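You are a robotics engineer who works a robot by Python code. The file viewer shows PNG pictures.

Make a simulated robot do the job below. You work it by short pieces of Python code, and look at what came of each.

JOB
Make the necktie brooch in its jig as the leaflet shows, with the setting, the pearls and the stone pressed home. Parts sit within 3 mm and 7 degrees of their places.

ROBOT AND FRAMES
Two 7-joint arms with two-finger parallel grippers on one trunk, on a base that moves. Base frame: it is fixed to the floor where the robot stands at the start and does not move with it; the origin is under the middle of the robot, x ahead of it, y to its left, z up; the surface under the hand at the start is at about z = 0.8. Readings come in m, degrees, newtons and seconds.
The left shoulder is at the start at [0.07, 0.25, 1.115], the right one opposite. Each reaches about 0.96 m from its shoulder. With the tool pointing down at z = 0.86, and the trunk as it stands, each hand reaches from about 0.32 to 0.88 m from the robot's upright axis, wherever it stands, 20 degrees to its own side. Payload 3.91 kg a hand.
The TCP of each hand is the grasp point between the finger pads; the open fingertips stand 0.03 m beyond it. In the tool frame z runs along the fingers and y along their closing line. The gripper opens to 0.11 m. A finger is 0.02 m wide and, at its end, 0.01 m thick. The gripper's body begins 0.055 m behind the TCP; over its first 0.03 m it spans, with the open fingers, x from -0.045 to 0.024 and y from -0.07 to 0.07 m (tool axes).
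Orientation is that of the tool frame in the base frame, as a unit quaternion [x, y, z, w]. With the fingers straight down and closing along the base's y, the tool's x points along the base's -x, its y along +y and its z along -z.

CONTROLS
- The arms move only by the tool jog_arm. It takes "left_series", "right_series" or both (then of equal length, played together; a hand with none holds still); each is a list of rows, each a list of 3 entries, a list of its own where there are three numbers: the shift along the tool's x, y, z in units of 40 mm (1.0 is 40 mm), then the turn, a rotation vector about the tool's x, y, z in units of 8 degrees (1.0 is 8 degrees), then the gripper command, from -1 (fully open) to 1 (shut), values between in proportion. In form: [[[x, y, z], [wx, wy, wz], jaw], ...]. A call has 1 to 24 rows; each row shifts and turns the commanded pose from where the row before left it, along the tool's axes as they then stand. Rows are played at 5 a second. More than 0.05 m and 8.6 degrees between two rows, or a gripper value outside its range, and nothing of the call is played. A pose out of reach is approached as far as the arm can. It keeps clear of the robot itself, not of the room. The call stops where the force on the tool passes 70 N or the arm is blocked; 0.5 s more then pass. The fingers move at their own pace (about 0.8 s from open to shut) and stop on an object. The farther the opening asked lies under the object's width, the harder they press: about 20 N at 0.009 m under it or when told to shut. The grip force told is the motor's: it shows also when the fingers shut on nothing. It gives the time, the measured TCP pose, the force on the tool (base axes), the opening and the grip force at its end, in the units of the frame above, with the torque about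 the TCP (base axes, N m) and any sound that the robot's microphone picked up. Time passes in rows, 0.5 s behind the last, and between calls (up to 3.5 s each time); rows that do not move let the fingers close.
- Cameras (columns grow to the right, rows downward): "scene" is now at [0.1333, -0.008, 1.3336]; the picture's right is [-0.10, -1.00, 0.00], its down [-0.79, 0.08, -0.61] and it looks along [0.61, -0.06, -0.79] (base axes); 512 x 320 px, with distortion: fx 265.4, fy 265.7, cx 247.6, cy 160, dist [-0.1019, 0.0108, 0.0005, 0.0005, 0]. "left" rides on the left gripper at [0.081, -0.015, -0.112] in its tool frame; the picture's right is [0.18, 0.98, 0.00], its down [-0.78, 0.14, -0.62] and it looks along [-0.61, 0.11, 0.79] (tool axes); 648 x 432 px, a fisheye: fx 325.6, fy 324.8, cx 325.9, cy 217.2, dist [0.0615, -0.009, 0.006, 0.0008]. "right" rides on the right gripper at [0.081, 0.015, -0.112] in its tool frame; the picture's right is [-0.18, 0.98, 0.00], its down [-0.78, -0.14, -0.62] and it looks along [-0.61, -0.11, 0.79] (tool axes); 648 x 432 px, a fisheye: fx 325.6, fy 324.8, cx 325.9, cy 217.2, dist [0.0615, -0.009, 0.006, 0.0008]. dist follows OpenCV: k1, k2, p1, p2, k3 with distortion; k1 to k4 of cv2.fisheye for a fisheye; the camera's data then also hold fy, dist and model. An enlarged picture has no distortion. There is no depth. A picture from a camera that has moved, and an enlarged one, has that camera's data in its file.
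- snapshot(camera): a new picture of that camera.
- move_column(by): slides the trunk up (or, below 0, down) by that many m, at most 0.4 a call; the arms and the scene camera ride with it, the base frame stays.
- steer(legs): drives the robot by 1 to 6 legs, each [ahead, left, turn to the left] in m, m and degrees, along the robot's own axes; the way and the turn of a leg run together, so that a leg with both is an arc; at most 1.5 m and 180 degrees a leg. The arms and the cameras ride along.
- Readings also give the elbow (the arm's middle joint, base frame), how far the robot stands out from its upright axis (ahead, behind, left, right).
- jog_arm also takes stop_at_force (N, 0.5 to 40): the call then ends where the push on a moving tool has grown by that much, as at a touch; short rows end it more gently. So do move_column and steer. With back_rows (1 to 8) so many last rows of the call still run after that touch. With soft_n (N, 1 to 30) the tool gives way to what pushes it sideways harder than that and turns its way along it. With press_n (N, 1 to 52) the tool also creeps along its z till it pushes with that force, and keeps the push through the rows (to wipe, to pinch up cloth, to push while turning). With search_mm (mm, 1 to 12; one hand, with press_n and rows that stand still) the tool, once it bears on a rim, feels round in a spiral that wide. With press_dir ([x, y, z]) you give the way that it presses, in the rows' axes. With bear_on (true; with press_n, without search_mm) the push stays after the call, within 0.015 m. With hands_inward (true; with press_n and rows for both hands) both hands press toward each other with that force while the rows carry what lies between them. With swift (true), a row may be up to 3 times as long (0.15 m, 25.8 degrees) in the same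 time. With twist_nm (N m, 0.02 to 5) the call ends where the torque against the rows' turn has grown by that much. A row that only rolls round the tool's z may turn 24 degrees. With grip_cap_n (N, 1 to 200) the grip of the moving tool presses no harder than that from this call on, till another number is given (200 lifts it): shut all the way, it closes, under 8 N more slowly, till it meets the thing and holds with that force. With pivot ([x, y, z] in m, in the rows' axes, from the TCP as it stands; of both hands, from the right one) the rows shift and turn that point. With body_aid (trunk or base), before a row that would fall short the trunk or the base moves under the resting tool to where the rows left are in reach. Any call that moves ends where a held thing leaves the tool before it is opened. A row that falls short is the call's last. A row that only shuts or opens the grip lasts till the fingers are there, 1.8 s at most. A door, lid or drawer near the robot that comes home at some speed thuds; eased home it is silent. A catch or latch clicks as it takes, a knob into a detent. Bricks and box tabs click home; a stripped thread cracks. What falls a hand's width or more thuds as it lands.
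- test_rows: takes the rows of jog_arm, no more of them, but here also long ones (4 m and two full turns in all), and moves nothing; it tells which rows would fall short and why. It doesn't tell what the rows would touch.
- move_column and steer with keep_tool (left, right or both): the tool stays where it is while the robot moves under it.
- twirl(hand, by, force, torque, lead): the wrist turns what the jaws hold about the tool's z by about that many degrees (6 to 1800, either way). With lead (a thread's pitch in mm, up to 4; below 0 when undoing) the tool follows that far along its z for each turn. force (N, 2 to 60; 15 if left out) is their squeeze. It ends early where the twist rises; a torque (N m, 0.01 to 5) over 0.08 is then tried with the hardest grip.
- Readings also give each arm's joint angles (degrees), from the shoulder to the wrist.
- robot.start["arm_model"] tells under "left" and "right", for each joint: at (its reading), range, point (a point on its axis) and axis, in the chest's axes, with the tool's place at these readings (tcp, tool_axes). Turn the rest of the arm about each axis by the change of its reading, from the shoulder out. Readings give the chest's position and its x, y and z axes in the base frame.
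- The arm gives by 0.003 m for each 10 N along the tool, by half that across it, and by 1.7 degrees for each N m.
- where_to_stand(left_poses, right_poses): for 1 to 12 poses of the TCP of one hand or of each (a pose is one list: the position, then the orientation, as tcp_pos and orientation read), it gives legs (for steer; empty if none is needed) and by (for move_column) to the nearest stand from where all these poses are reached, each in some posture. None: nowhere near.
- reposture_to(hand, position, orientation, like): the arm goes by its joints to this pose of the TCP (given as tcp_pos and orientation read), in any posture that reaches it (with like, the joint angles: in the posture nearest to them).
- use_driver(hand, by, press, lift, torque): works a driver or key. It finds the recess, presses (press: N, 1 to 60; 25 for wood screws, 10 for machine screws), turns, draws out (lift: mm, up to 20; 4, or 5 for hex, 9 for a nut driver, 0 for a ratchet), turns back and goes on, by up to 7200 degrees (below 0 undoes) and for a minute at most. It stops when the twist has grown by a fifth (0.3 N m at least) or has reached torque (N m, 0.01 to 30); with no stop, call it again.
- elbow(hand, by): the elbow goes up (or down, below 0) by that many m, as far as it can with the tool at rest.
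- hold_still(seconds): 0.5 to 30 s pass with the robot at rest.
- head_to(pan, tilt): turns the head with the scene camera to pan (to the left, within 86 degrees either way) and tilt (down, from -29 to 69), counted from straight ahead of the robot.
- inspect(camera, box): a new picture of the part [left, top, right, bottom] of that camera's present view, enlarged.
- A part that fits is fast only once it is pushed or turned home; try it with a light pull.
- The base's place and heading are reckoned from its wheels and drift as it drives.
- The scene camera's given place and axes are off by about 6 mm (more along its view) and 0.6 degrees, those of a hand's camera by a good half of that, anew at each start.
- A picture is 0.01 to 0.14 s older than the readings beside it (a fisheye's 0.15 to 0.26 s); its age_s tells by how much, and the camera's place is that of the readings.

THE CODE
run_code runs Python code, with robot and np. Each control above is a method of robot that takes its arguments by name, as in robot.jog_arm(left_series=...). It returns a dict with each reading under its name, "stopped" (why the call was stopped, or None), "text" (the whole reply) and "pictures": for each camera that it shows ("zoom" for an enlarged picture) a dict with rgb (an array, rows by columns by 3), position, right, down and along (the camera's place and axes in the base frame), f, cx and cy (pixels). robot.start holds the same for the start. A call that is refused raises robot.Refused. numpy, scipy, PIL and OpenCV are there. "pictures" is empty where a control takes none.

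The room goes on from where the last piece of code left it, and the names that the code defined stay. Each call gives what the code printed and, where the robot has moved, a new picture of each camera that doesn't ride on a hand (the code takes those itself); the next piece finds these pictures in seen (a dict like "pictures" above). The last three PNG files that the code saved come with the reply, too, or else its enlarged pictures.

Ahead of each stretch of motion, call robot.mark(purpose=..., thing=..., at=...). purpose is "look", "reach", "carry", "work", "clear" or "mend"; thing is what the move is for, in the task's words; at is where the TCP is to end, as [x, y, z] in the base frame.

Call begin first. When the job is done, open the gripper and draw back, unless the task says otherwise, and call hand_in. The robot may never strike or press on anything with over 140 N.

Request:
begin()

```text
The code runs in /workdir/runs/start0.
time: 0.0
left_tcp_pos: [0.5605, 0.1392, 1.1196]
left_orientation: [-0.002, 1.0, 0.0, -0.001]
left_ft_force: [0.1, -0.5, 0.2]
left_ft_torque: [0.01, -0.01, 0.01]
left_gripper_width: 0.1099
left_grasp_force: 0.0
left_joint angles: [94.9, 31.6, -66.3, 97.9, 98.2, -115.2, 69.1]
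left_elbow: [0.4194, 0.4453, 1.152]
right_tcp_pos: [0.4587, -0.1988, 1.1141]
right_orientation: [0.0, 1.0, 0.0, -0.001]
right_ft_force: [-0.9, 0.1, -0.9]
right_ft_torque: [0.02, -0.02, -0.04]
right_gripper_width: 0.1099
right_grasp_force: 0.2
right_joint angles: [93.6, 44.8, -62.2, 117.8, -72.4, 115.2, -102.4]
right_elbow: [0.3649, -0.5206, 1.1428]
trunk travel left (down, up): [-0.55, 0.39]
robot x, y, heading: [-0.0037, -0.0013, 0.0]
stands out: [0.613, 0.29, 0.525, 0.601]
chest position: [0.0043, 0.0002, 1.1147]
chest axes: [[1.0, 0.0, -0.004], [0.0, 1.0, 0.0003], [0.004, -0.0003, 1.0]]
head pan, tilt: [-5.6, 52.3]
at 0 s; pictures: scene
```

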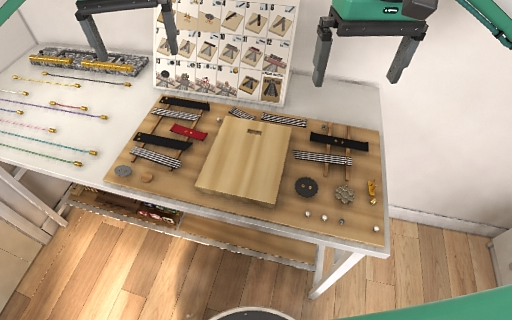

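```python
import numpy as np
from PIL import Image
print(robot.start.keys())
for k,v in robot.start['pictures'].items():
    print(k,{a:(b if a!='rgb' else b.shape) for a,b in v.items()})
print(robot.start['arm_model'])
r=robot.inspect(camera='scene',box=[145,0,305,105])
print(r['text'])
z=r['pictures']['zoom']; print({a:(b if a!='rgb' else b.shape) for a,b in z.items()})
Image.fromarray(z['rgb']).save('leaf.png')
r=robot.inspect(camera='scene',box=[100,85,260,215])
Image.fromarray(r['pictures']['zoom']['rgb']).save('l.png')
r=robot.inspect(camera='scene',box=[240,100,400,240])
Image.fromarray(r['pictures']['zoom']['rgb']).save('r.png')
```

```text
dict_keys(['stopped', 'text', 'time', 'left_tcp_pos', 'left_orientation', 'left_ft_force', 'left_ft_torque', 'left_gripper_width', 'left_grasp_force', 'left_joint angles', 'left_elbow', 'right_tcp_pos', 'right_orientation', 'right_ft_force', 'right_ft_torque', 'right_gripper_width', 'right_grasp_force', 'right_joint angles', 'right_elbow', 'trunk travel left (down, up)', 'robot x, y, heading', 'stands out', 'chest position', 'chest axes', 'head pan, tilt', 'pictures', 'arm_model'])
scene {'position': array([ 0.1333, -0.008 ,  1.3336]), 'right': array([-9.690e-02, -9.953e-01,  1.000e-04]), 'down': array([-0.7901,  0.0768, -0.6081]), 'along': array([ 0.6053, -0.059 , -0.7938]), 'f': 265.4, 'cx': 247.6, 'cy': 160.0, 'fy': 265.7, 'dist': array([-0.1019,  0.0108,  0.0005,  0.0005,  0.    ]), 'model': 'radial', 'age_s': 0.025, 'rgb': (320, 512, 3)}
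right {'position': array([ 0.3792, -0.1843,  1.2268]), 'right': array([ 0.1795,  0.9838, -0.    ]), 'down': array([ 0.7758, -0.1415,  0.6149]), 'along': array([ 0.605 , -0.1104, -0.7885]), 'f': 325.6, 'cx': 325.9, 'cy': 217.2, 'fy': 324.8, 'dist': array([ 0.0615, -0.009 ,  0.006 ,  0.0008]), 'model': 'fisheye', 'age_s': 0.19, 'rgb': (432, 648, 3)}
left {'position': array([0.4795, 0.1262, 1.2318]), 'right': array([-0.1797,  0.9837,  0.0019]), 'down': array([0.7755, 0.1405, 0.6156]), 'along': array([ 0.6054,  0.112 , -0.788 ]), 'f': 325.6, 'cx': 325.9, 'cy': 217.2, 'fy': 324.8, 'dist': array([ 0.0615, -0.009 ,  0.006 ,  0.0008]), 'model': 'fisheye', 'age_s': 0.164, 'rgb': (432, 648, 3)}
{'left': {'at': [94.85, 31.55, -66.29, 97.9, 98.21, -115.24, 69.09], 'range': [[-66.0, 170.0], [-23.0, 147.0], [-147.0, 147.0], [2.0, 144.0], [-164.0, 164.0], [-115.0, 115.0], [-172.0, 172.0]], 'point': [[0.0655, 0.1747, 0.0005], [0.0655, 0.2503, 0.0005], [0.1674, 0.3131, 0.0096], [0.4139, 0.4441, 0.0395], [0.4699, 0.3523, 0.093], [0.5506, 0.1397, 0.2008], [0.5509, 0.1398, 0.1458]], 'axis': [[0.0, -1.0, 0.0003], [-0.0886, 0.0003, 0.9961], [-0.8488, -0.5233, -0.0753], [0.2907, -0.3429, -0.8933], [-0.3207, 0.8447, -0.4286], [-0.9338, -0.3578, -0.0066], [-0.0071, -0.0001, 1.0]], 'slides': [False, False, False, False, False, False, False], 'tcp': [0.5519, 0.1398, 0.0108], 'tool_axes': [[-1.0, -0.001, -0.0071], [-0.001, 1.0, 0.0001], [0.0071, 0.0001, -1.0]]}, 'right': {'at': [93.65, 44.83, -62.19, 117.85, -72.44, 115.17, -102.42], 'range': [[-66.0, 170.0], [-23.0, 147.0], [-147.0, 147.0], [2.0, 144.0], [-164.0, 164.0], [-115.0, 115.0], [-172.0, 172.0]], 'point': [[0.0655, -0.1741, 0.0007], [0.0655, -0.2497, 0.0007], [0.1504, -0.3343, 0.0065], [0.3604, -0.5191, 0.0301], [0.4011, -0.421, 0.0861],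 [0.4493, -0.1986, 0.1934], [0.4497, -0.1986, 0.1384]], 'axis': [[0.0, -1.0, 0.0003], [0.0676, -0.0003, -0.9977], [0.7076, -0.705, 0.0482], [-0.388, -0.3307, 0.8603], [0.1916, 0.8841, 0.4262], [-0.9766, 0.215, -0.007], [0.0071, -0.0005, -1.0]], 'slides': [False, False, False, False, False, False, False], 'tcp': [0.4506, -0.1987, 0.0034], 'tool_axes': [[-1.0, 0.0, -0.0071], [0.0, 1.0, -0.0005], [0.0071, -0.0005, -1.0]]}}
2.80 times; it has an f, cx and cy of its own
{'position': array([ 0.1333, -0.008 ,  1.3336]), 'right': array([-9.690e-02, -9.953e-01,  1.000e-04]), 'down': array([-0.7901,  0.0768, -0.6081]), 'along': array([ 0.6053, -0.059 , -0.7938]), 'f': 743.8, 'cx': 324.2, 'cy': 474.7, 'age_s': 0.025, 'rgb': (320, 512, 3)}
at 0 s; pictures: leaf.png, l.png, r.png
```

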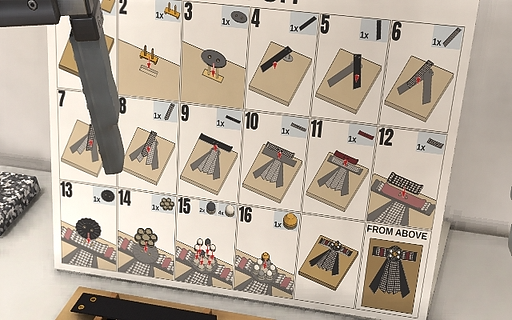

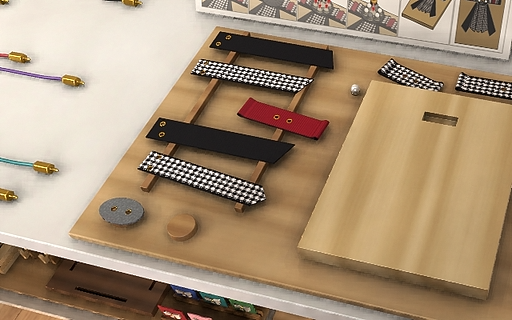

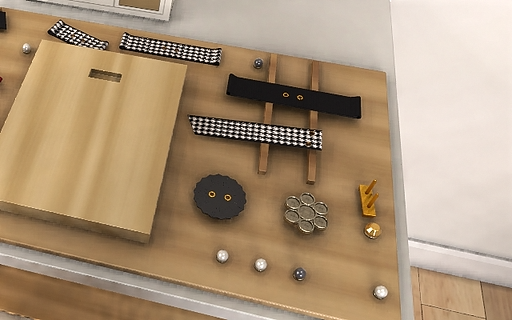

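```python
def snap(cam):
    return robot.snapshot(camera=cam)['pictures'][cam]
def zoom(cam,box):
    return robot.inspect(camera=cam,box=[int(round(b)) for b in box])['pictures']['zoom']
def save(p,name,s=1):
    im=Image.fromarray(p['rgb'] if isinstance(p,dict) else p)
    if s!=1: im=im.resize((int(im.width*s),int(im.height*s)),Image.LANCZOS)
    im.save(name)
L0=snap('left');R0=snap('right')
save(L0,'l.png',1.5);save(R0,'r.png',1.5)
S0=snap('scene');save(S0,'s.png',2)
```

```text
at 0 s; pictures: l.png, r.png, s.png
```

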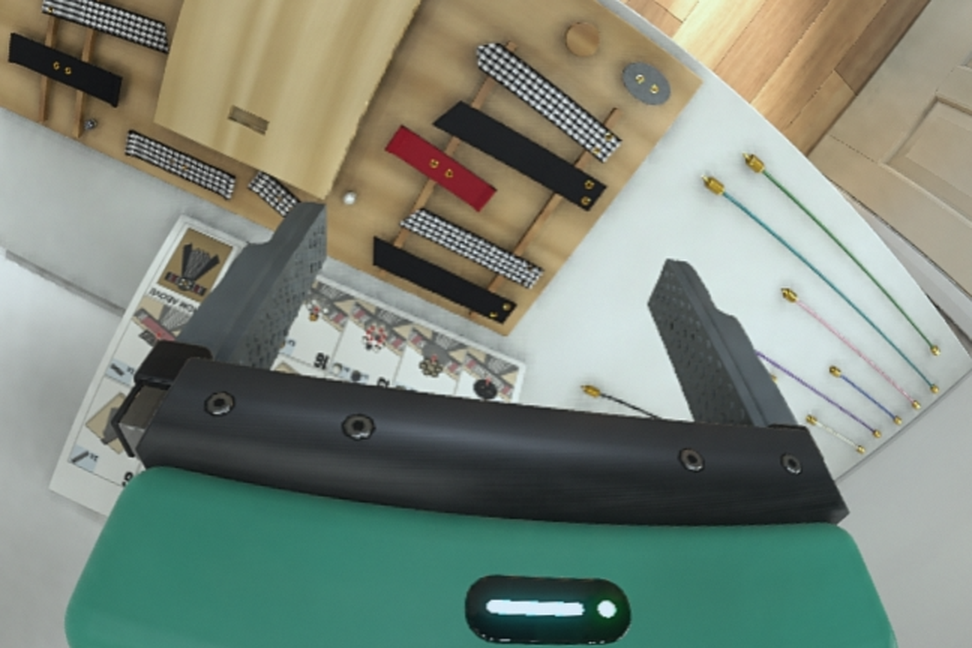

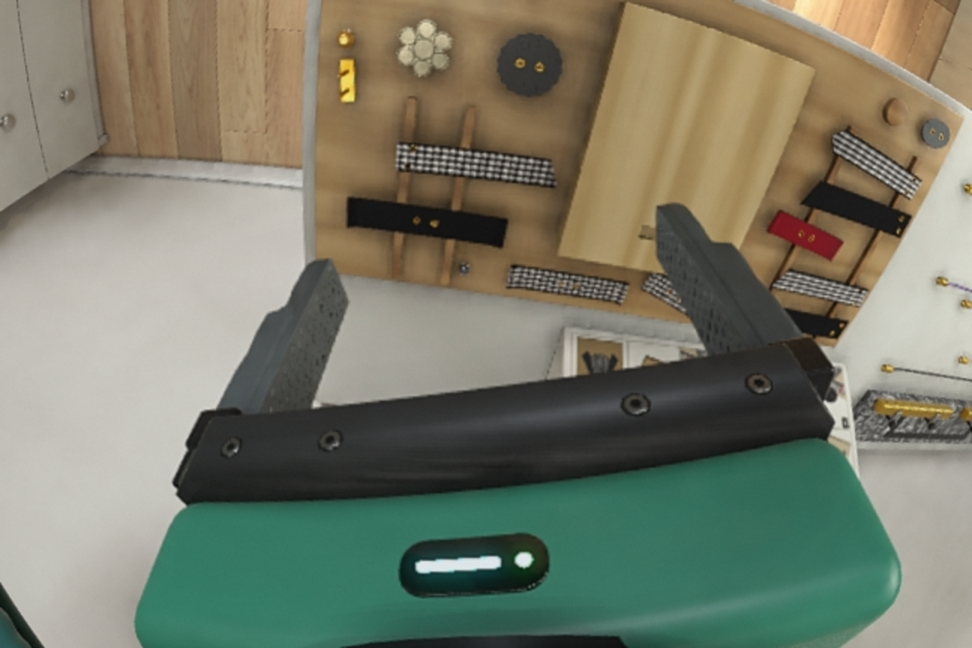

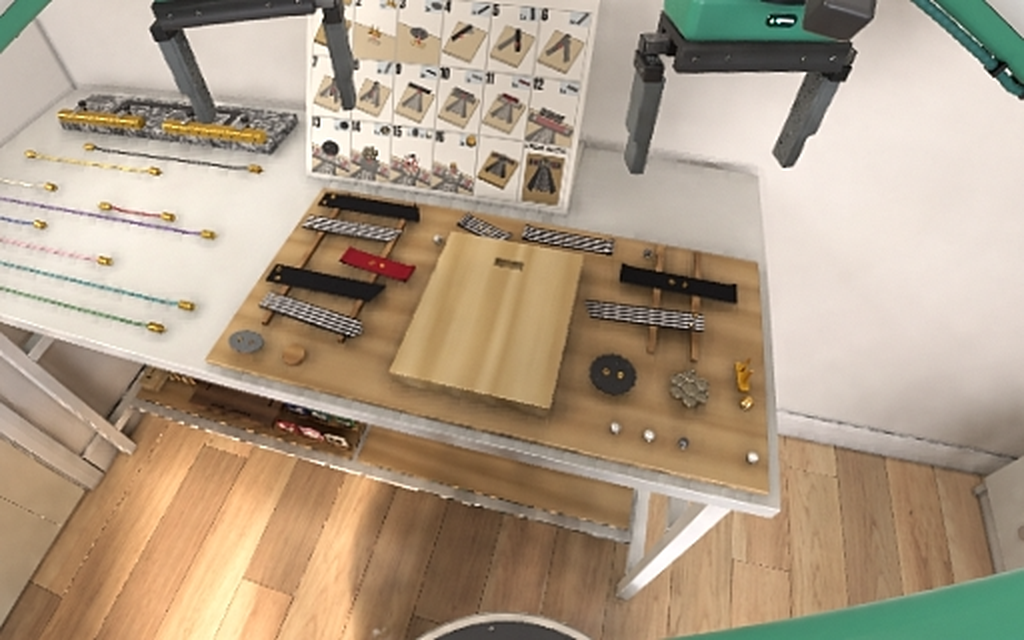

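```python
def grid(ims,cols,s=1):
    h=max(i.shape[0] for i in ims);w=max(i.shape[1] for i in ims)
    rows=(len(ims)+cols-1)//cols
    o=np.zeros((rows*h,cols*w,3),np.uint8)
    for k,i in enumerate(ims):
        o[(k//cols)*h:(k//cols)*h+i.shape[0],(k%cols)*w:(k%cols)*w+i.shape[1]]=i
    return o
a=[zoom('scene',[x,y,x+80,y+50]) for y,x in [(0,152),(0,220),(25,152),(25,220),(55,150),(60,215)]]
print([ (q['f'],q['rgb'].shape) for q in a])
save(grid([q['rgb'] for q in a[0:2]],1),'a.png',2)
save(grid([q['rgb'] for q in a[2:4]],1),'b.png',2)
save(grid([q['rgb'] for q in a[4:6]],1),'c.png',2)
```

```text
[(1490.2, (320, 512, 3)), (1540.4, (320, 512, 3)), (1545.9, (320, 512, 3)), (1588.3, (320, 512, 3)), (1600.0, (320, 512, 3)), (1645.4, (320, 512, 3))]
at 0 s; pictures: a.png, b.png, c.png
```

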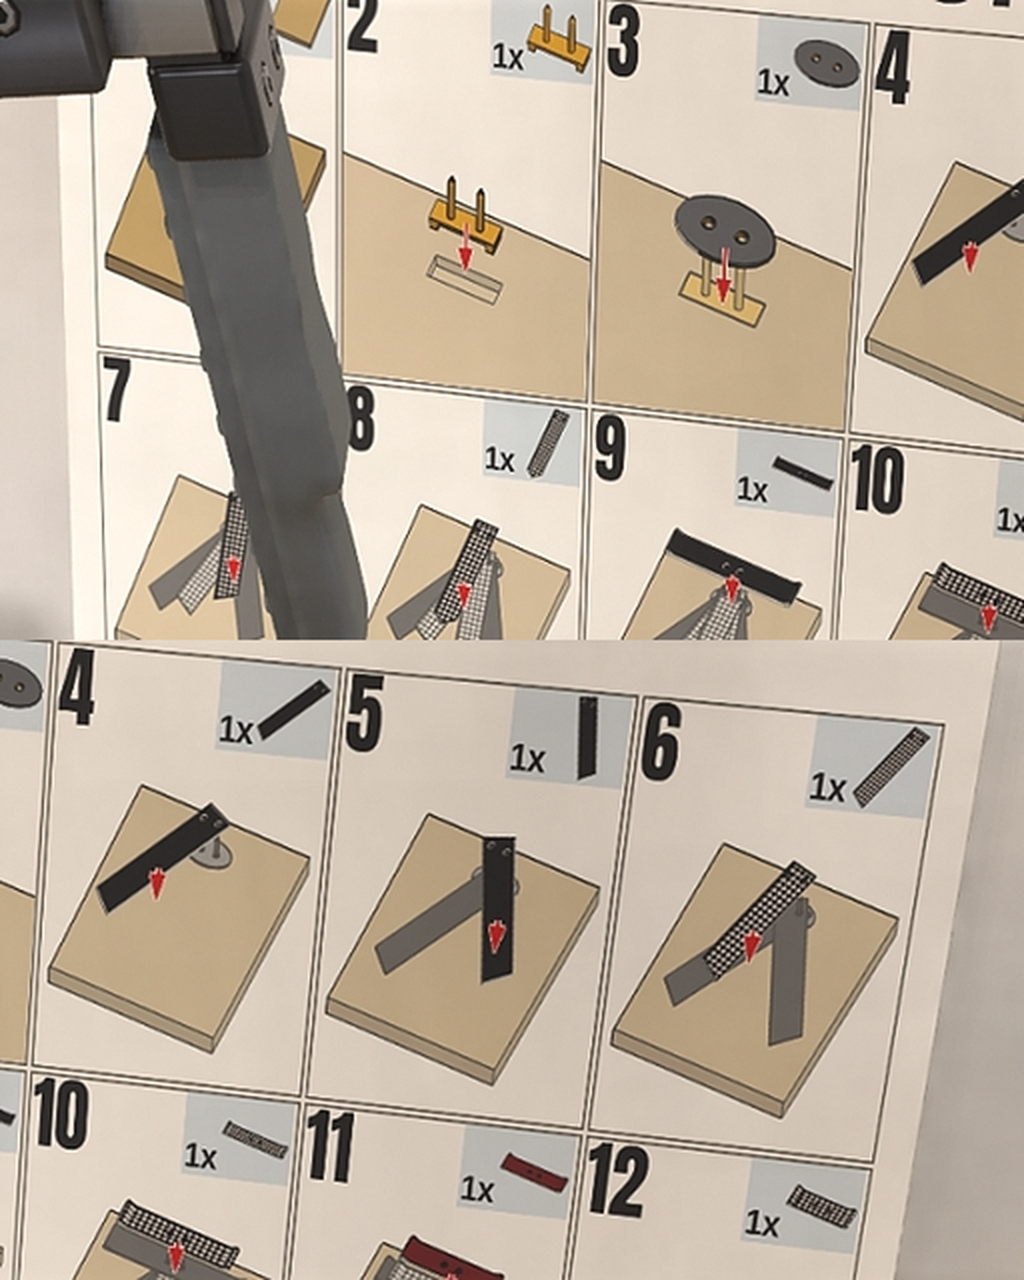

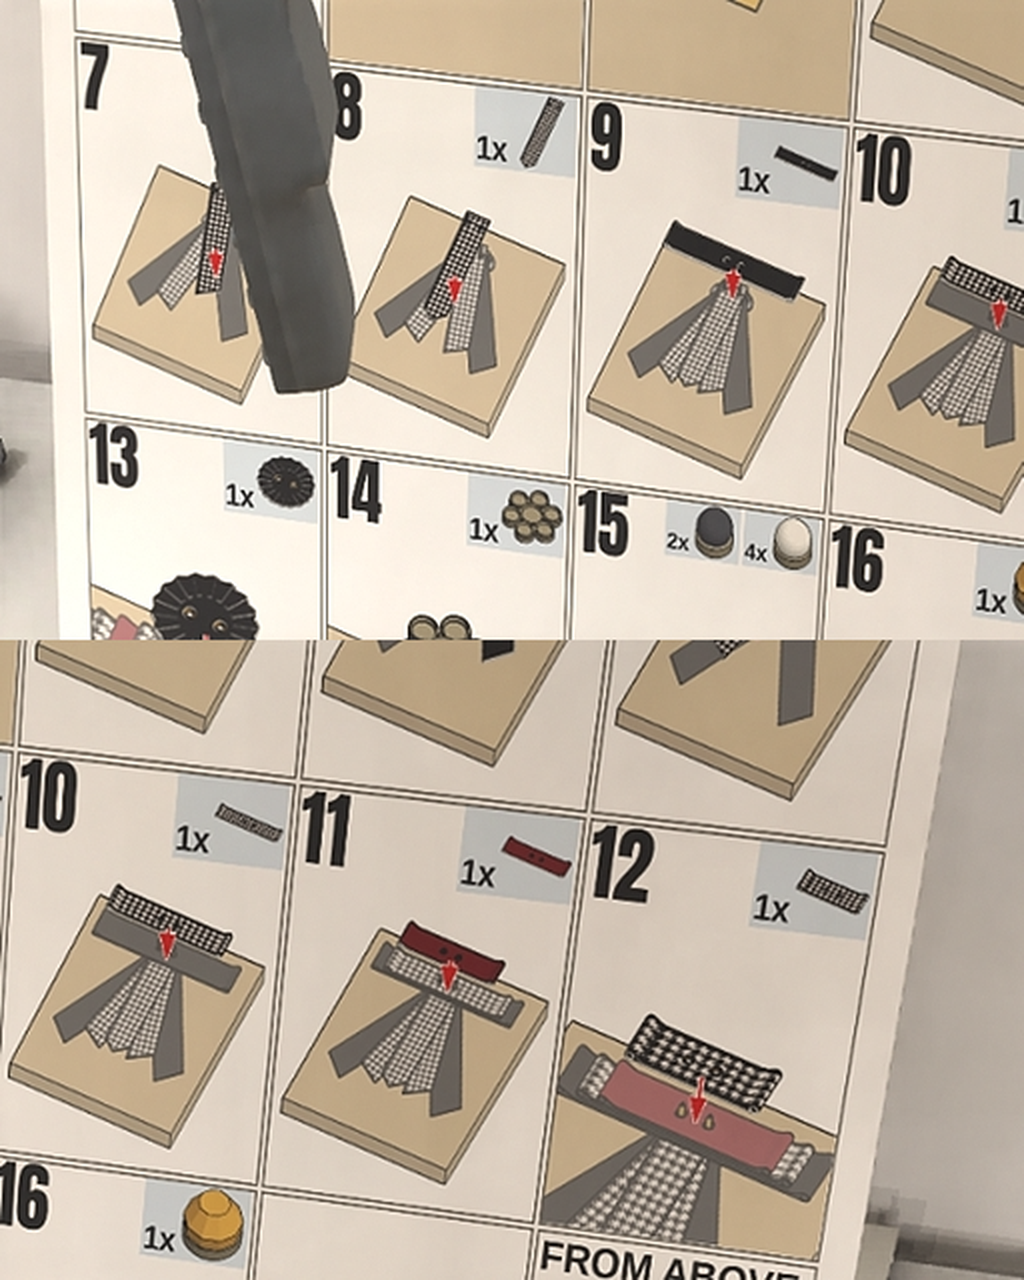

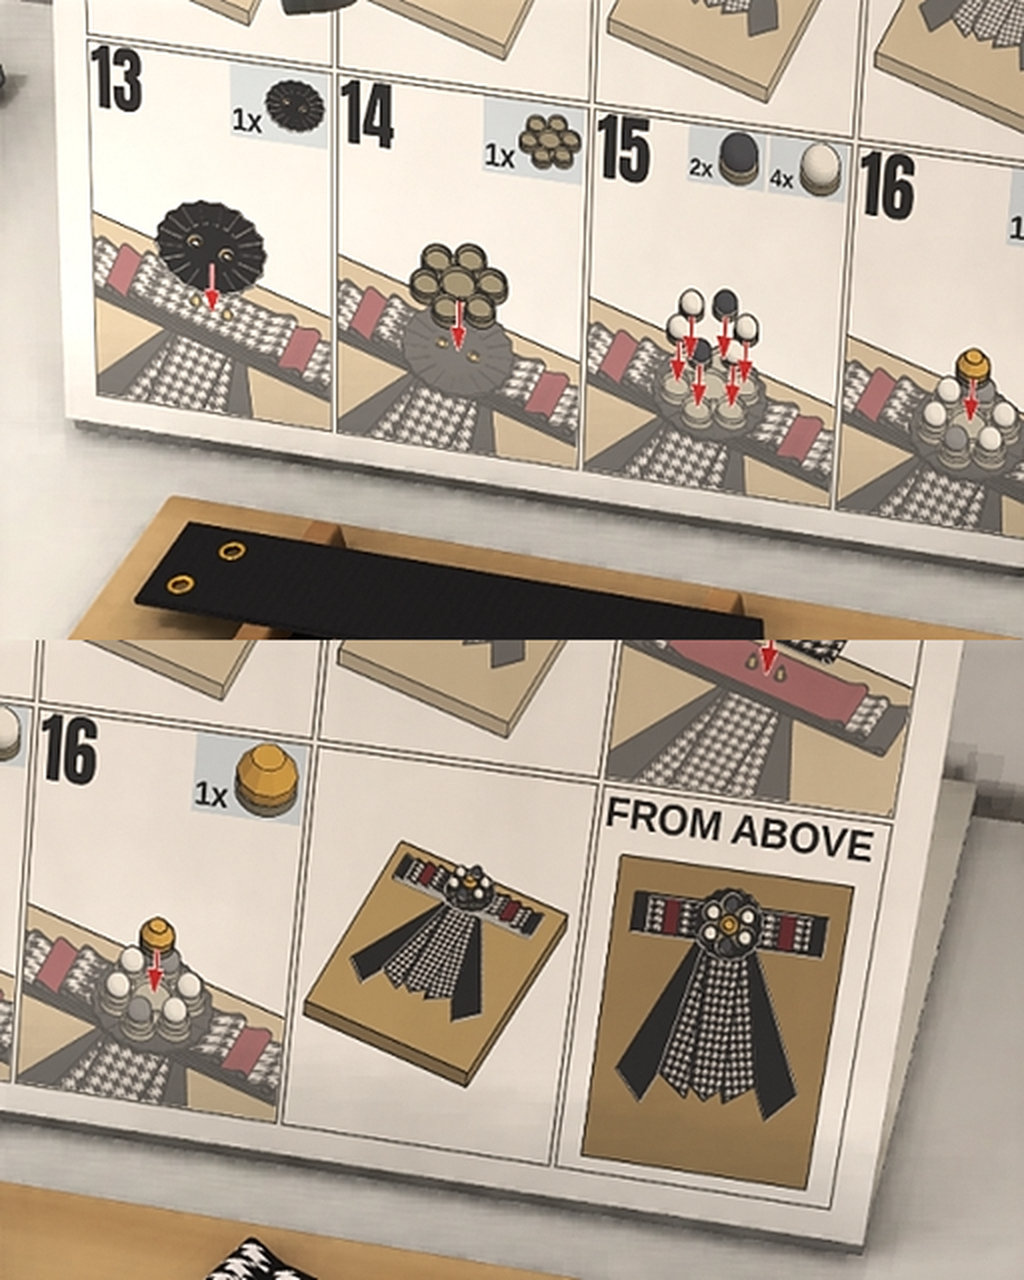

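```python
bx=[(150,90),(125,125),(100,150),(210,100),(265,105),(300,122),(285,140),(315,170),(290,190),(330,190),(190,160),(230,170)]
Z0=[zoom('scene',[x,y,x+80,y+50]) for x,y in bx]
save(grid([q['rgb'] for q in Z0[0:4]],2),'a.png',1.5)
save(grid([q['rgb'] for q in Z0[4:8]],2),'b.png',1.5)
save(grid([q['rgb'] for q in Z0[8:12]],2),'c.png',1.5)
```

```text
at 0 s; pictures: a.png, b.png, c.png
```

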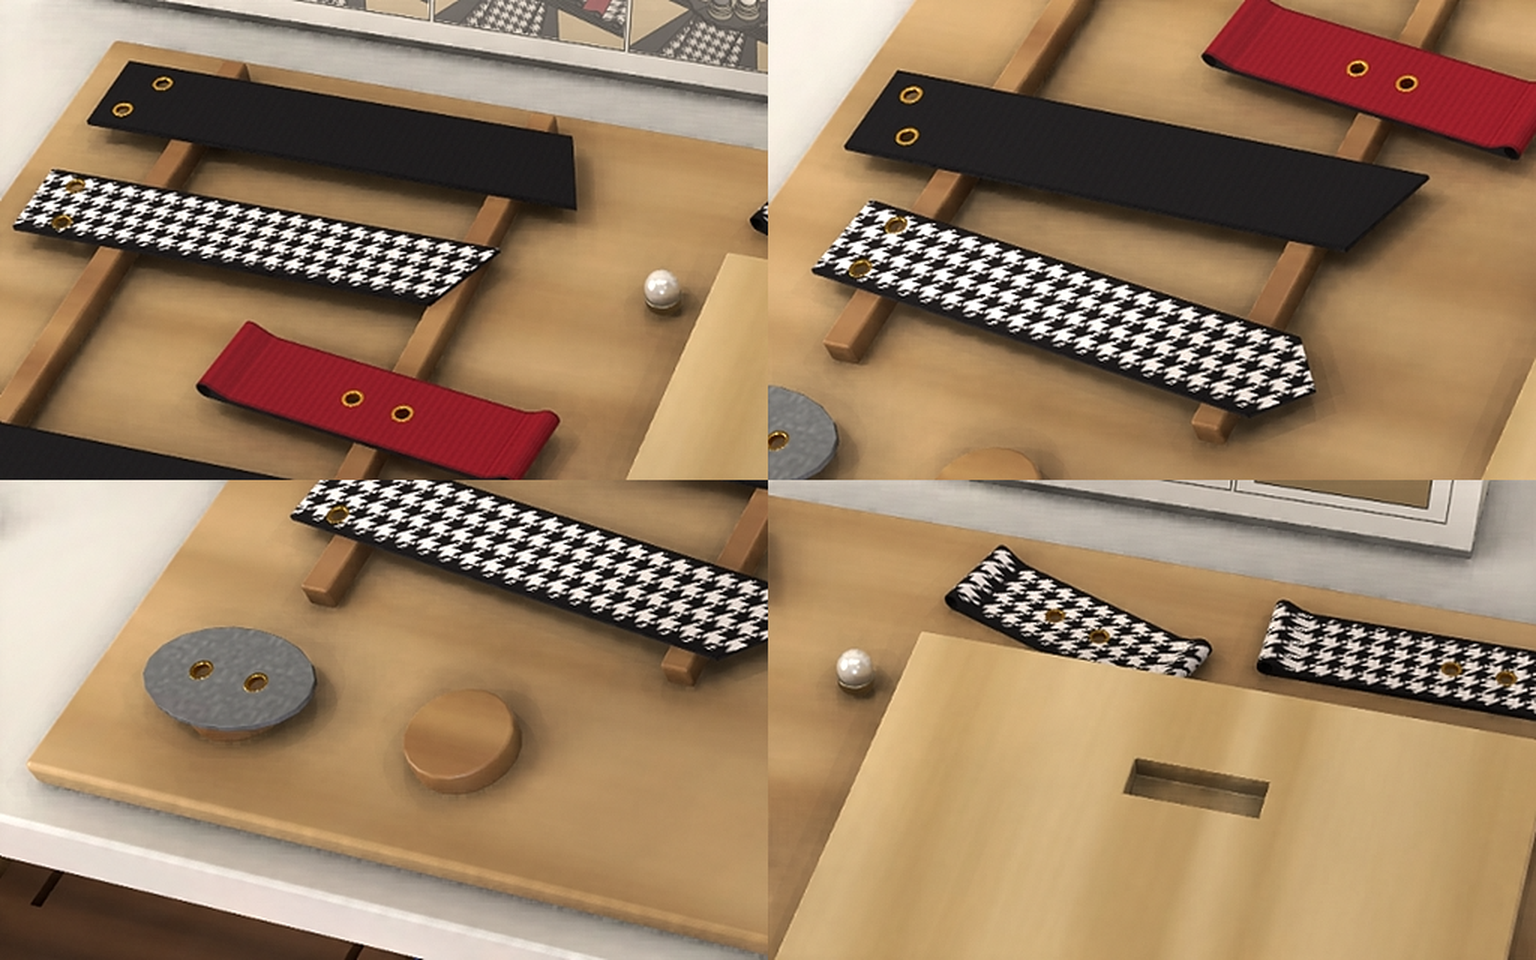

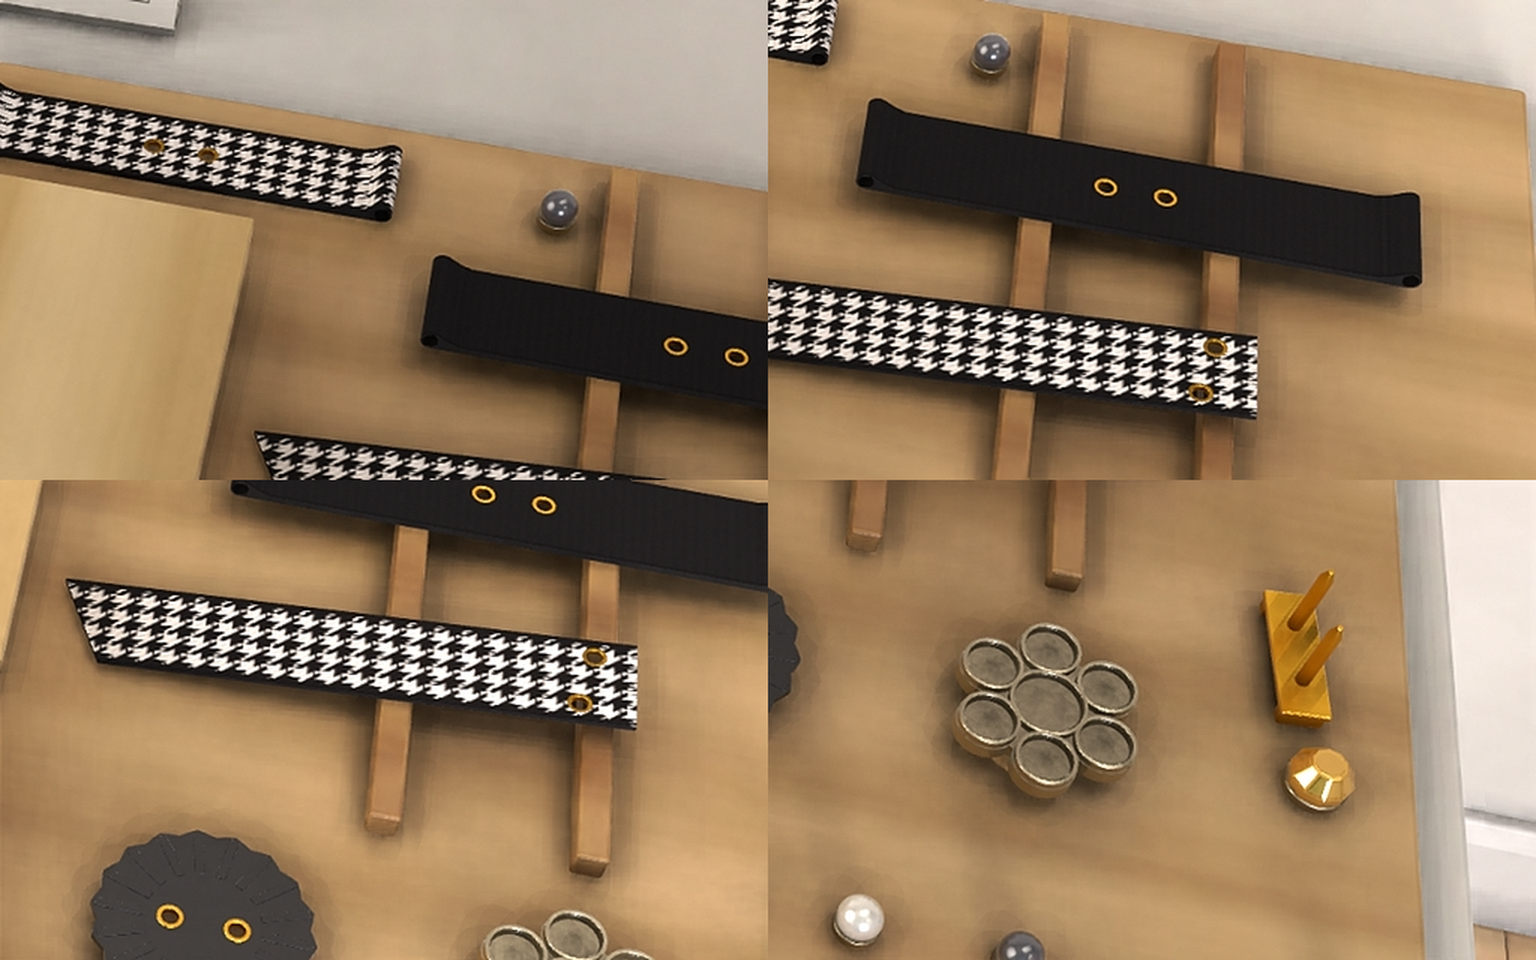

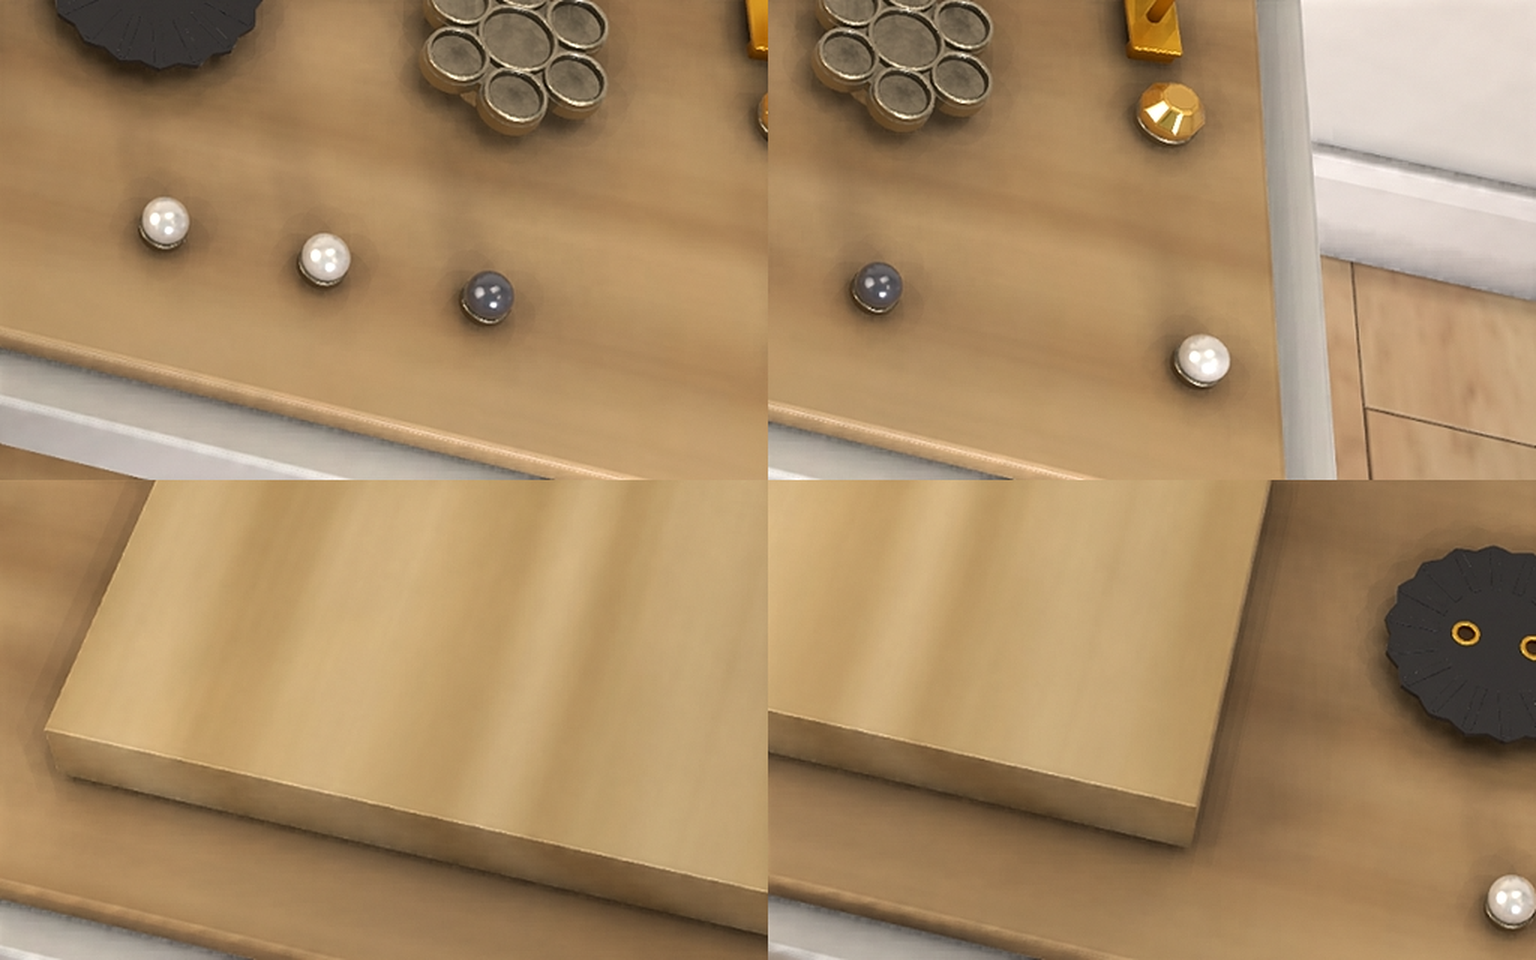

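```python
import cv2
from scipy.spatial.transform import Rotation as Rot
def camR(p): return np.array([p['right'],p['down'],p['along']]).T
def proj(p,P):
    P=np.atleast_2d(np.array(P,float)); q=(P-p['position'])@camR(p)
    x=q[:,0]/q[:,2];y=q[:,1]/q[:,2]
    m=p.get('model')
    fy=p.get('fy',p['f'])
    if m=='fisheye':
        r=np.hypot(q[:,0],q[:,1]);th=np.arctan2(r,q[:,2]);k=p['dist']
        td=th*(1+k[0]*th**2+k[1]*th**4+k[2]*th**6+k[3]*th**8)
        x=td*q[:,0]/np.maximum(r,1e-12);y=td*q[:,1]/np.maximum(r,1e-12)
    elif m=='radial':
        k=p['dist'];r2=x*x+y*y;a=1+k[0]*r2+k[1]*r2*r2+k[4]*r2**3
        x,y=x*a+2*k[2]*x*y+k[3]*(r2+2*x*x), y*a+k[2]*(r2+2*y*y)+2*k[3]*x*y
    return np.stack([p['f']*x+p['cx'],fy*y+p['cy']],1)
def ray(p,u,v):
    m=p.get('model');fy=p.get('fy',p['f'])
    K=np.array([[p['f'],0,p['cx']],[0,fy,p['cy']],[0,0,1]])
    pt=np.array([[[u,v]]],float)
    if m=='fisheye': x,y=cv2.fisheye.undistortPoints(pt,K,np.array(p['dist']))[0,0]
    elif m=='radial': x,y=cv2.undistortPoints(pt,K,np.array(p['dist']))[0,0]
    else: x,y=(u-p['cx'])/p['f'],(v-p['cy'])/fy
    d=camR(p)@np.array([x,y,1.]);return d/np.linalg.norm(d)
def onz(p,u,v,z):
    d=ray(p,u,v);return p['position']+d*(z-p['position'][2])/d[2]
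def tri(obs):
    A=np.zeros((3,3));b=np.zeros(3)
    for p,u,v in obs:
        d=ray(p,u,v);M=np.eye(3)-np.outer(d,d);A+=M;b+=M@p['position']
    X=np.linalg.solve(A,b)
    res=[np.linalg.norm(np.cross(X-p['position'],ray(p,u,v))) for p,u,v in obs]
    return X,np.array(res)
def zoom_at(cam,base,P,w=None):
    u,v=proj(base,P)[0]
    H,W=base['rgb'].shape[:2]
    if w is None: w=W/6
    h=w*H/W
    x0=min(max(u-w/2,0),W-w);y0=min(max(v-h/2,0),H-h)
    return zoom(cam,[x0,y0,x0+w,y0+h])
np.set_printoptions(precision=4,suppress=True,linewidth=160)
zl=zoom('left',[110,40,218,112]);zr=zoom('right',[205,0,313,72])
for z in (zl,zr): print({a:(b if a!='rgb' else b.shape) for a,b in z.items()})
zl2=zoom('left',[240,70,348,142]);zr2=zoom('right',[230,110,338,182])
save(grid([zl['rgb'],zr['rgb'],zl2['rgb'],zr2['rgb']],2),'a.png',1)
for q in Z0: print(q['f'],q['cx'],q['cy'])
```

```text
{'position': array([0.4795, 0.1262, 1.2318]), 'right': array([-0.1797,  0.9837,  0.0019]), 'down': array([0.7755, 0.1405, 0.6156]), 'along': array([ 0.6054,  0.112 , -0.788 ]), 'f': 1335.6, 'cx': 1118.0, 'cy': 1013.6, 'age_s': 0.164, 'rgb': (648, 648, 3)}
{'position': array([ 0.3792, -0.1843,  1.2268]), 'right': array([ 0.1795,  0.9838, -0.    ]), 'down': array([ 0.7758, -0.1415,  0.6149]), 'along': array([ 0.605 , -0.1104, -0.7885]), 'f': 1611.6, 'cx': 715.5, 'cy': 1349.5, 'age_s': 0.19, 'rgb': (648, 648, 3)}
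1648.6 620.5 444.4
1637.4 775.4 223.3
1599.6 922.5 66.5
1683.8 240.7 383.2
1660.8 -109.0 350.8
1625.8 -322.3 242.2
1647.0 -232.4 128.4
1596.0 -408.0 -57.3
1622.0 -260.0 -183.9
1556.6 -488.6 -174.9
1687.0 369.0 -0.1
1680.5 112.3 -63.2
at 0 s; pictures: a.png
```

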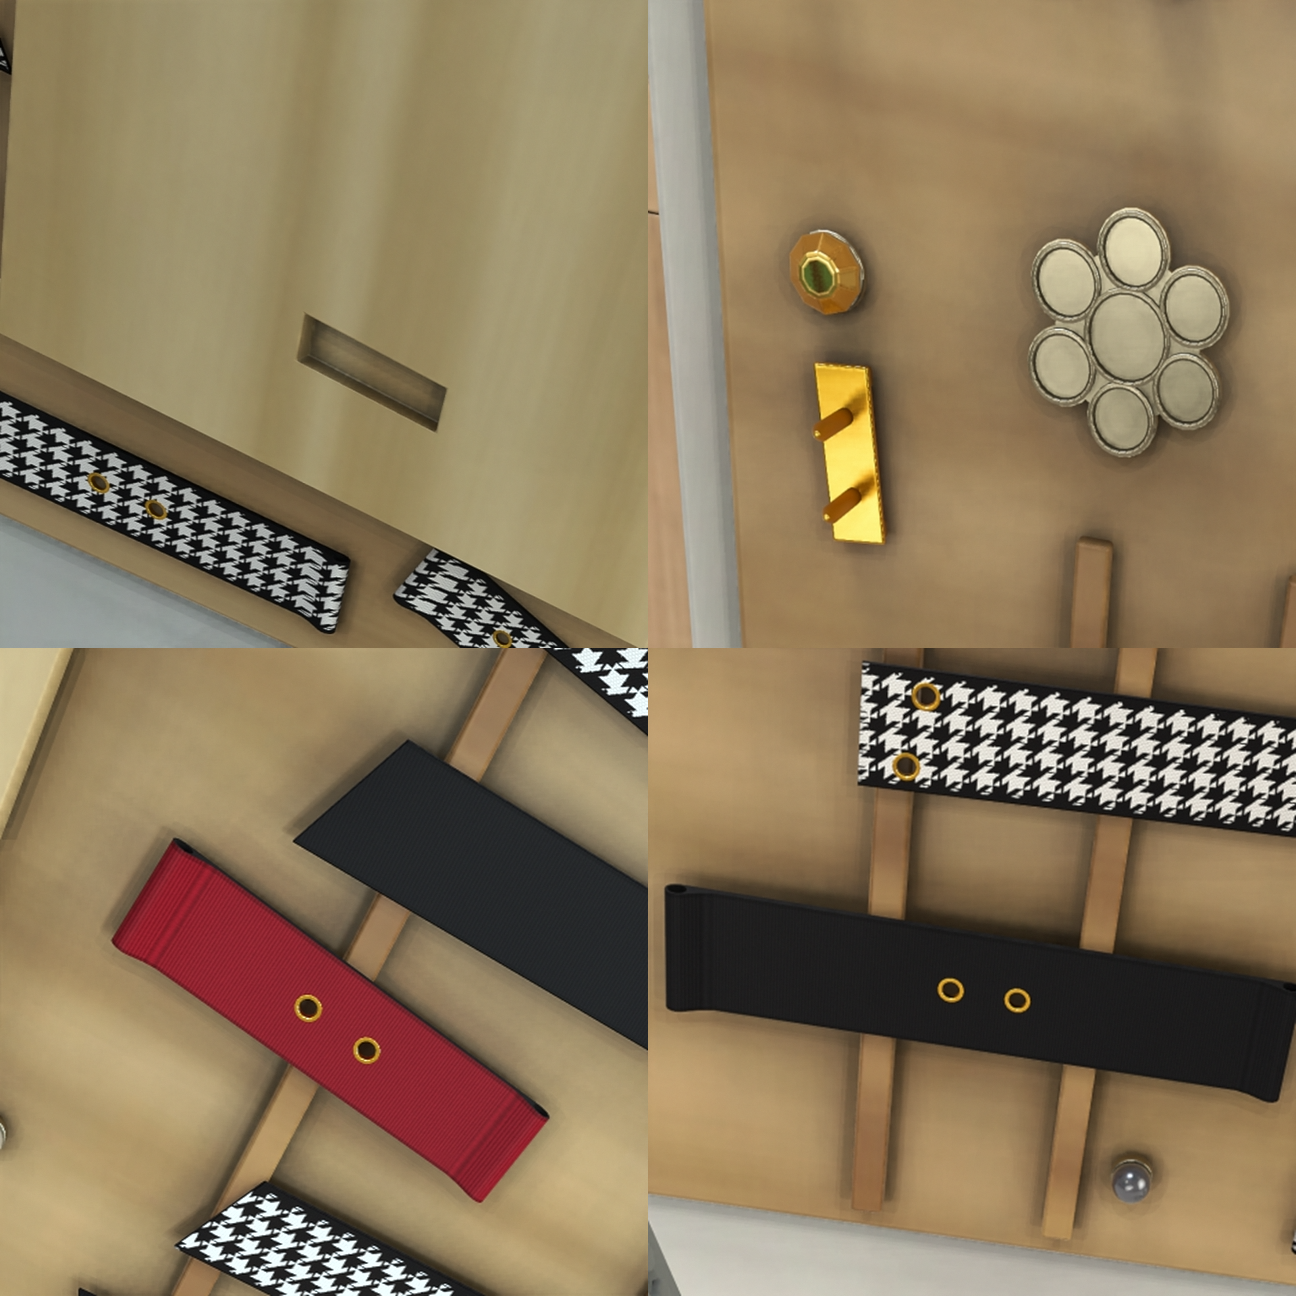

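```python
def s15(k,x,y): # mosaic coords -> zoom coords
    return (Z0[k],(x%768+.5)/1.5-.5,(y%480+.5)/1.5-.5)
T={'red1':[s15(0,402,413),(zl2,308,359)],'red2':[s15(0,352,398),(zl2,367,402)],
'bl1':[s15(5,1165,198),(zr2,302,342)],'bl2':[s15(5,1105,187),(zr2,369,352)],
'ht1':[s15(5,1215,347),(zr2,258,118)],'ht2':[s15(5,1201,393),(zr2,278,48)],
'slotFL':[s15(3,1135,758),(zl,437,432)],'slotFR':[s15(3,1270,783),(zl,296,360)],'slotNR':[s15(3,1260,818),(zl,305,314)],'slotNL':[s15(3,1123,793),(zl,447,387)],
'tip1':[s15(7,1331,572),(zr,179,517)],'tip2':[s15(7,1339,627),(zr,169,435)],
'barNR':[s15(7,1333,716),(zr,167,363)],'barNL':[s15(7,1276,712),(zr,221,366)],'barFL':[s15(7,1264,590),(zr,237,542)],
'setC':[s15(7,1049,703),(zr,479,335)],'stone':[s15(7,1330,765),(zr,169,274)],
'hl1':[s15(3,1505,679),(zl,98,482)],'hl2':[s15(3,1451,668),(zl,156,508)],
}
for k,o in T.items():
    X,res=tri(o);print(k,X,res*1000)
```

```text
red1 [0.6319 0.1004 0.8148] [5.4647 5.4647]
red2 [0.6394 0.115  0.8148] [5.5019 5.5019]
bl1 [ 0.5476 -0.283   0.8384] [5.1761 5.1761]
bl2 [ 0.5526 -0.2682  0.8389] [4.8459 4.8459]
ht1 [ 0.4966 -0.2789  0.8385] [5.6772 5.6772]
ht2 [ 0.4837 -0.2713  0.8369] [5.8432 5.8432]
slotFL [ 0.6213 -0.0531  0.8238] [5.4248 5.4248]
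slotFR [ 0.6085 -0.0896  0.8234] [5.1904 5.1904]
slotNR [ 0.5958 -0.0851  0.8234] [5.2953 5.2953]
slotNL [ 0.6079 -0.0485  0.8244] [5.3805 5.3805]
tip1 [ 0.4251 -0.3151  0.8481] [6.7867 6.7867]
tip2 [ 0.4104 -0.3116  0.847 ] [6.6915 6.6915]
barNR [ 0.3993 -0.3146  0.8237] [7.0823 7.0823]
barNL [ 0.4024 -0.3031  0.822 ] [6.286 6.286]
barFL [ 0.4353 -0.3114  0.8251] [6.5999 6.5999]
setC [ 0.406  -0.2451  0.831 ] [6.1296 6.1296]
stone [ 0.3844 -0.3066  0.8275] [6.7267 6.7267]
hl1 [ 0.6635 -0.1686  0.8018] [5.3803 5.3803]
hl2 [ 0.6687 -0.1528  0.8024] [5.791 5.791]
at 0 s; pictures: none, as the robot has not moved
```

```python
from scipy.optimize import least_squares
CAL={c:np.zeros(6) for c in ('scene','left','right')}
def tag(p,cam,view):
    p['cam']=cam;p['view']=view;return p
for q in Z0+[S0]: tag(q,'scene','s0')
for q in (zl,zl2,L0): tag(q,'left','l0')
for q in (zr,zr2,R0): tag(q,'right','r0')
VOFF={}
def orthoR(M):
    U,_,Vt=np.linalg.svd(M);return U@Vt
def corr(p,cal=None,voff=None):
    d=(CAL if cal is None else cal)[p['cam']].copy()
    vo=(VOFF if voff is None else voff).get(p['view'])
    if vo is not None: d=d+vo
    R=orthoR(camR(p));q=dict(p)
    q['position']=p['position']+R@d[:3]
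    R2=R@Rot.from_rotvec(d[3:]).as_matrix()
    q['right'],q['down'],q['along']=R2.T
    return q
def BA(T,extra=None,viewsig=None,pixsig=1.0,verbose=True):
    names=list(T);cams=list(CAL)
    views=sorted({o[0]['view'] for k in names for o in T[k]}) if viewsig else []
    X0=np.array([tri([(corr(p),u,v) for p,u,v in T[k]])[0] for k in names])
    x0=np.concatenate([np.concatenate([CAL[c] for c in cams]),np.zeros(6*len(views)),X0.ravel()])
    sig={'scene':np.array([.004,.004,.007,.007,.007,.007]),'left':np.array([.0025,.0025,.004,.004,.004,.004])}
    sig['right']=sig['left']
    pics={}
    for i,k in enumerate(names):
        for p,u,v in T[k]: pics.setdefault(id(p),[p,[],[]]);pics[id(p)][1].append(i);pics[id(p)][2].append((u,v))
    def unpack(x):
        cal={c:x[6*i:6*i+6] for i,c in enumerate(cams)}
        vo={v:x[18+6*i:24+6*i] for i,v in enumerate(views)}
        return cal,vo,x[18+6*len(views):].reshape(-1,3)
    def f(x):
        cal,vo,X=unpack(x);r=[]
        for p,idx,uv in pics.values():
            r.append(((proj(corr(p,cal,vo),X[idx])-np.array(uv))/pixsig).ravel())
        for c in cams:r.append(cal[c]/sig[c])
        for v in views:r.append(vo[v]/np.array([viewsig[0]]*3+[viewsig[1]]*3))
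        if extra: r.append(np.array(extra(dict(zip(names,X)),cal,vo)).ravel())
        return np.concatenate(r)
    s=least_squares(f,x0,x_scale=1e-3,loss='soft_l1',f_scale=2)
    cal,vo,X=unpack(s.x)
    for c in cams:CAL[c]=cal[c].copy()
    VOFF.clear();VOFF.update({v:vo[v].copy() for v in views})
    P=dict(zip(names,X))
    cov=np.linalg.pinv(s.jac.T@s.jac);sd=np.sqrt(np.diag(cov))
    for i,c in enumerate(cams):print(c,CAL[c][:3]*1000,np.degrees(CAL[c][3:]),'sd',(sd[6*i:6*i+3]*1000).round(2),np.degrees(sd[6*i+3:6*i+6]).round(2))
    if verbose:
        for k in names: print(k,P[k],[round(float(np.linalg.norm(proj(corr(p),P[k])[0]-(u,v))),1) for p,u,v in T[k]])
    return P
P=BA(T)
```

```text
scene [-4.963   0.3007  5.1647] [-0.2409 -0.4955  0.1024] sd [3.26 3.08 4.05] [0.28 0.27 0.3 ]
left [-0.4236 -0.3434  0.895 ] [-0.0239 -0.0594  0.0454] sd [2.29 2.29 3.56] [0.22 0.21 0.22]
right [-1.2925  0.4563 -2.6248] [-0.0403  0.0124 -0.1081] sd [2.45 2.21 3.76] [0.22 0.21 0.22]
red1 [0.6289 0.1049 0.8171] [0.0, 0.0]
red2 [0.6365 0.1194 0.8167] [0.1, 0.1]
bl1 [ 0.5641 -0.2881  0.809 ] [0.2, 0.1]
bl2 [ 0.5696 -0.2724  0.8093] [0.4, 0.2]
ht1 [ 0.5071 -0.2818  0.8149] [0.1, 0.1]
ht2 [ 0.4931 -0.2733  0.8145] [0.5, 0.3]
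slotFL [ 0.6164 -0.0458  0.8292] [0.1, 0.1]
slotFR [ 0.6037 -0.0815  0.8292] [0.5, 0.3]
slotNR [ 0.5914 -0.0771  0.8289] [0.1, 0.1]
slotNL [ 0.6034 -0.0413  0.8296] [0.1, 0.1]
tip1 [ 0.43   -0.3168  0.8319] [0.5, 0.3]
tip2 [ 0.4144 -0.3128  0.8319] [0.1, 0.1]
barNR [ 0.403  -0.3155  0.8084] [1.2, 0.7]
barNL [ 0.406  -0.3039  0.8068] [1.8, 0.9]
barFL [ 0.4409 -0.3133  0.8072] [0.0, 0.0]
setC [ 0.4098 -0.2442  0.8152] [0.6, 0.3]
stone [ 0.3873 -0.307   0.8135] [0.3, 0.2]
hl1 [ 0.6565 -0.1578  0.8093] [0.5, 0.3]
hl2 [ 0.6617 -0.1424  0.8096] [0.8, 0.5]
at 0 s; pictures: none, as the robot has not moved
```

```python
def ortho(p,c,z,half,res,ang=0,cor=True):
    # top view: image up = +x(base) rotated by ang, image right = -y
    hx,hy=(half,half) if np.isscalar(half) else half
    nx,ny=int(2*hx/res),int(2*hy/res)
    a=np.radians(ang);ex=np.array([np.cos(a),np.sin(a)]);ey=np.array([-np.sin(a),np.cos(a)])
    ii,jj=np.mgrid[0:nx,0:ny]
    XY=np.array(c[:2])+((nx-1)/2-ii)[...,None]*res*ex+((ny-1)/2-jj)[...,None]*res*ey
    Pw=np.concatenate([XY.reshape(-1,2),np.full((nx*ny,1),z)],1)
    uv=proj(corr(p) if cor else p,Pw).astype(np.float32).reshape(nx,ny,2)
    im=cv2.remap(p['rgb'],uv[...,0],uv[...,1],cv2.INTER_CUBIC,borderMode=cv2.BORDER_CONSTANT)
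    H,W=p['rgb'].shape[:2]
    m=(uv[...,0]>=0)&(uv[...,0]<=W-1)&(uv[...,1]>=0)&(uv[...,1]<=H-1)
    def back(col,row): return np.r_[np.array(c[:2])+((nx-1)/2-row)*res*ex+((ny-1)/2-col)*res*ey,z]
    return im,m,back
def tiles(cam,view,x0,y0,x1,y1,w,h):
    out=[]
    for y in np.arange(y0,y1,h*0.85):
        for x in np.arange(x0,x1,w*0.85):
            xx=min(x,(512 if cam=='scene' else 648)-w)
            out.append(tag(zoom(cam,[xx,y,xx+w,y+h]),cam,view))
    return out
TS=tiles('scene','s0',98,88,390,240,80,50)
TL=tiles('left','l0',0,0,460,210,100,100)
TR=tiles('right','r0',200,0,640,220,100,100)
print(len(TS),len(TL),len(TR))
def best(tl,Pt):
    b=None
    for p in tl:
        u,v=proj(corr(p),Pt)[0];H,W=p['rgb'].shape[:2]
        m=min(u,v,W-u,H-v)
        if b is None or m>b[0]:b=(m,p)
    return b[1] if b[0]>12 else None
def mosaic(tl,c,z,half,res,ang=0):
    o=None
    for p in tl:
        im,m,back=ortho(p,c,z,half,res,ang)
        if o is None:o=np.zeros_like(im)
        o[m]=im[m]
    return o,back
for n,tl in zip('abc',(TS,TL,TR)):
    o,backM=mosaic(tl,(0.55,-0.03),0.815,(0.24,0.37),0.0005)
    save(o,n+'.png')
```

```text
20 18 18
at 0 s; pictures: a.png, b.png, c.png
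```

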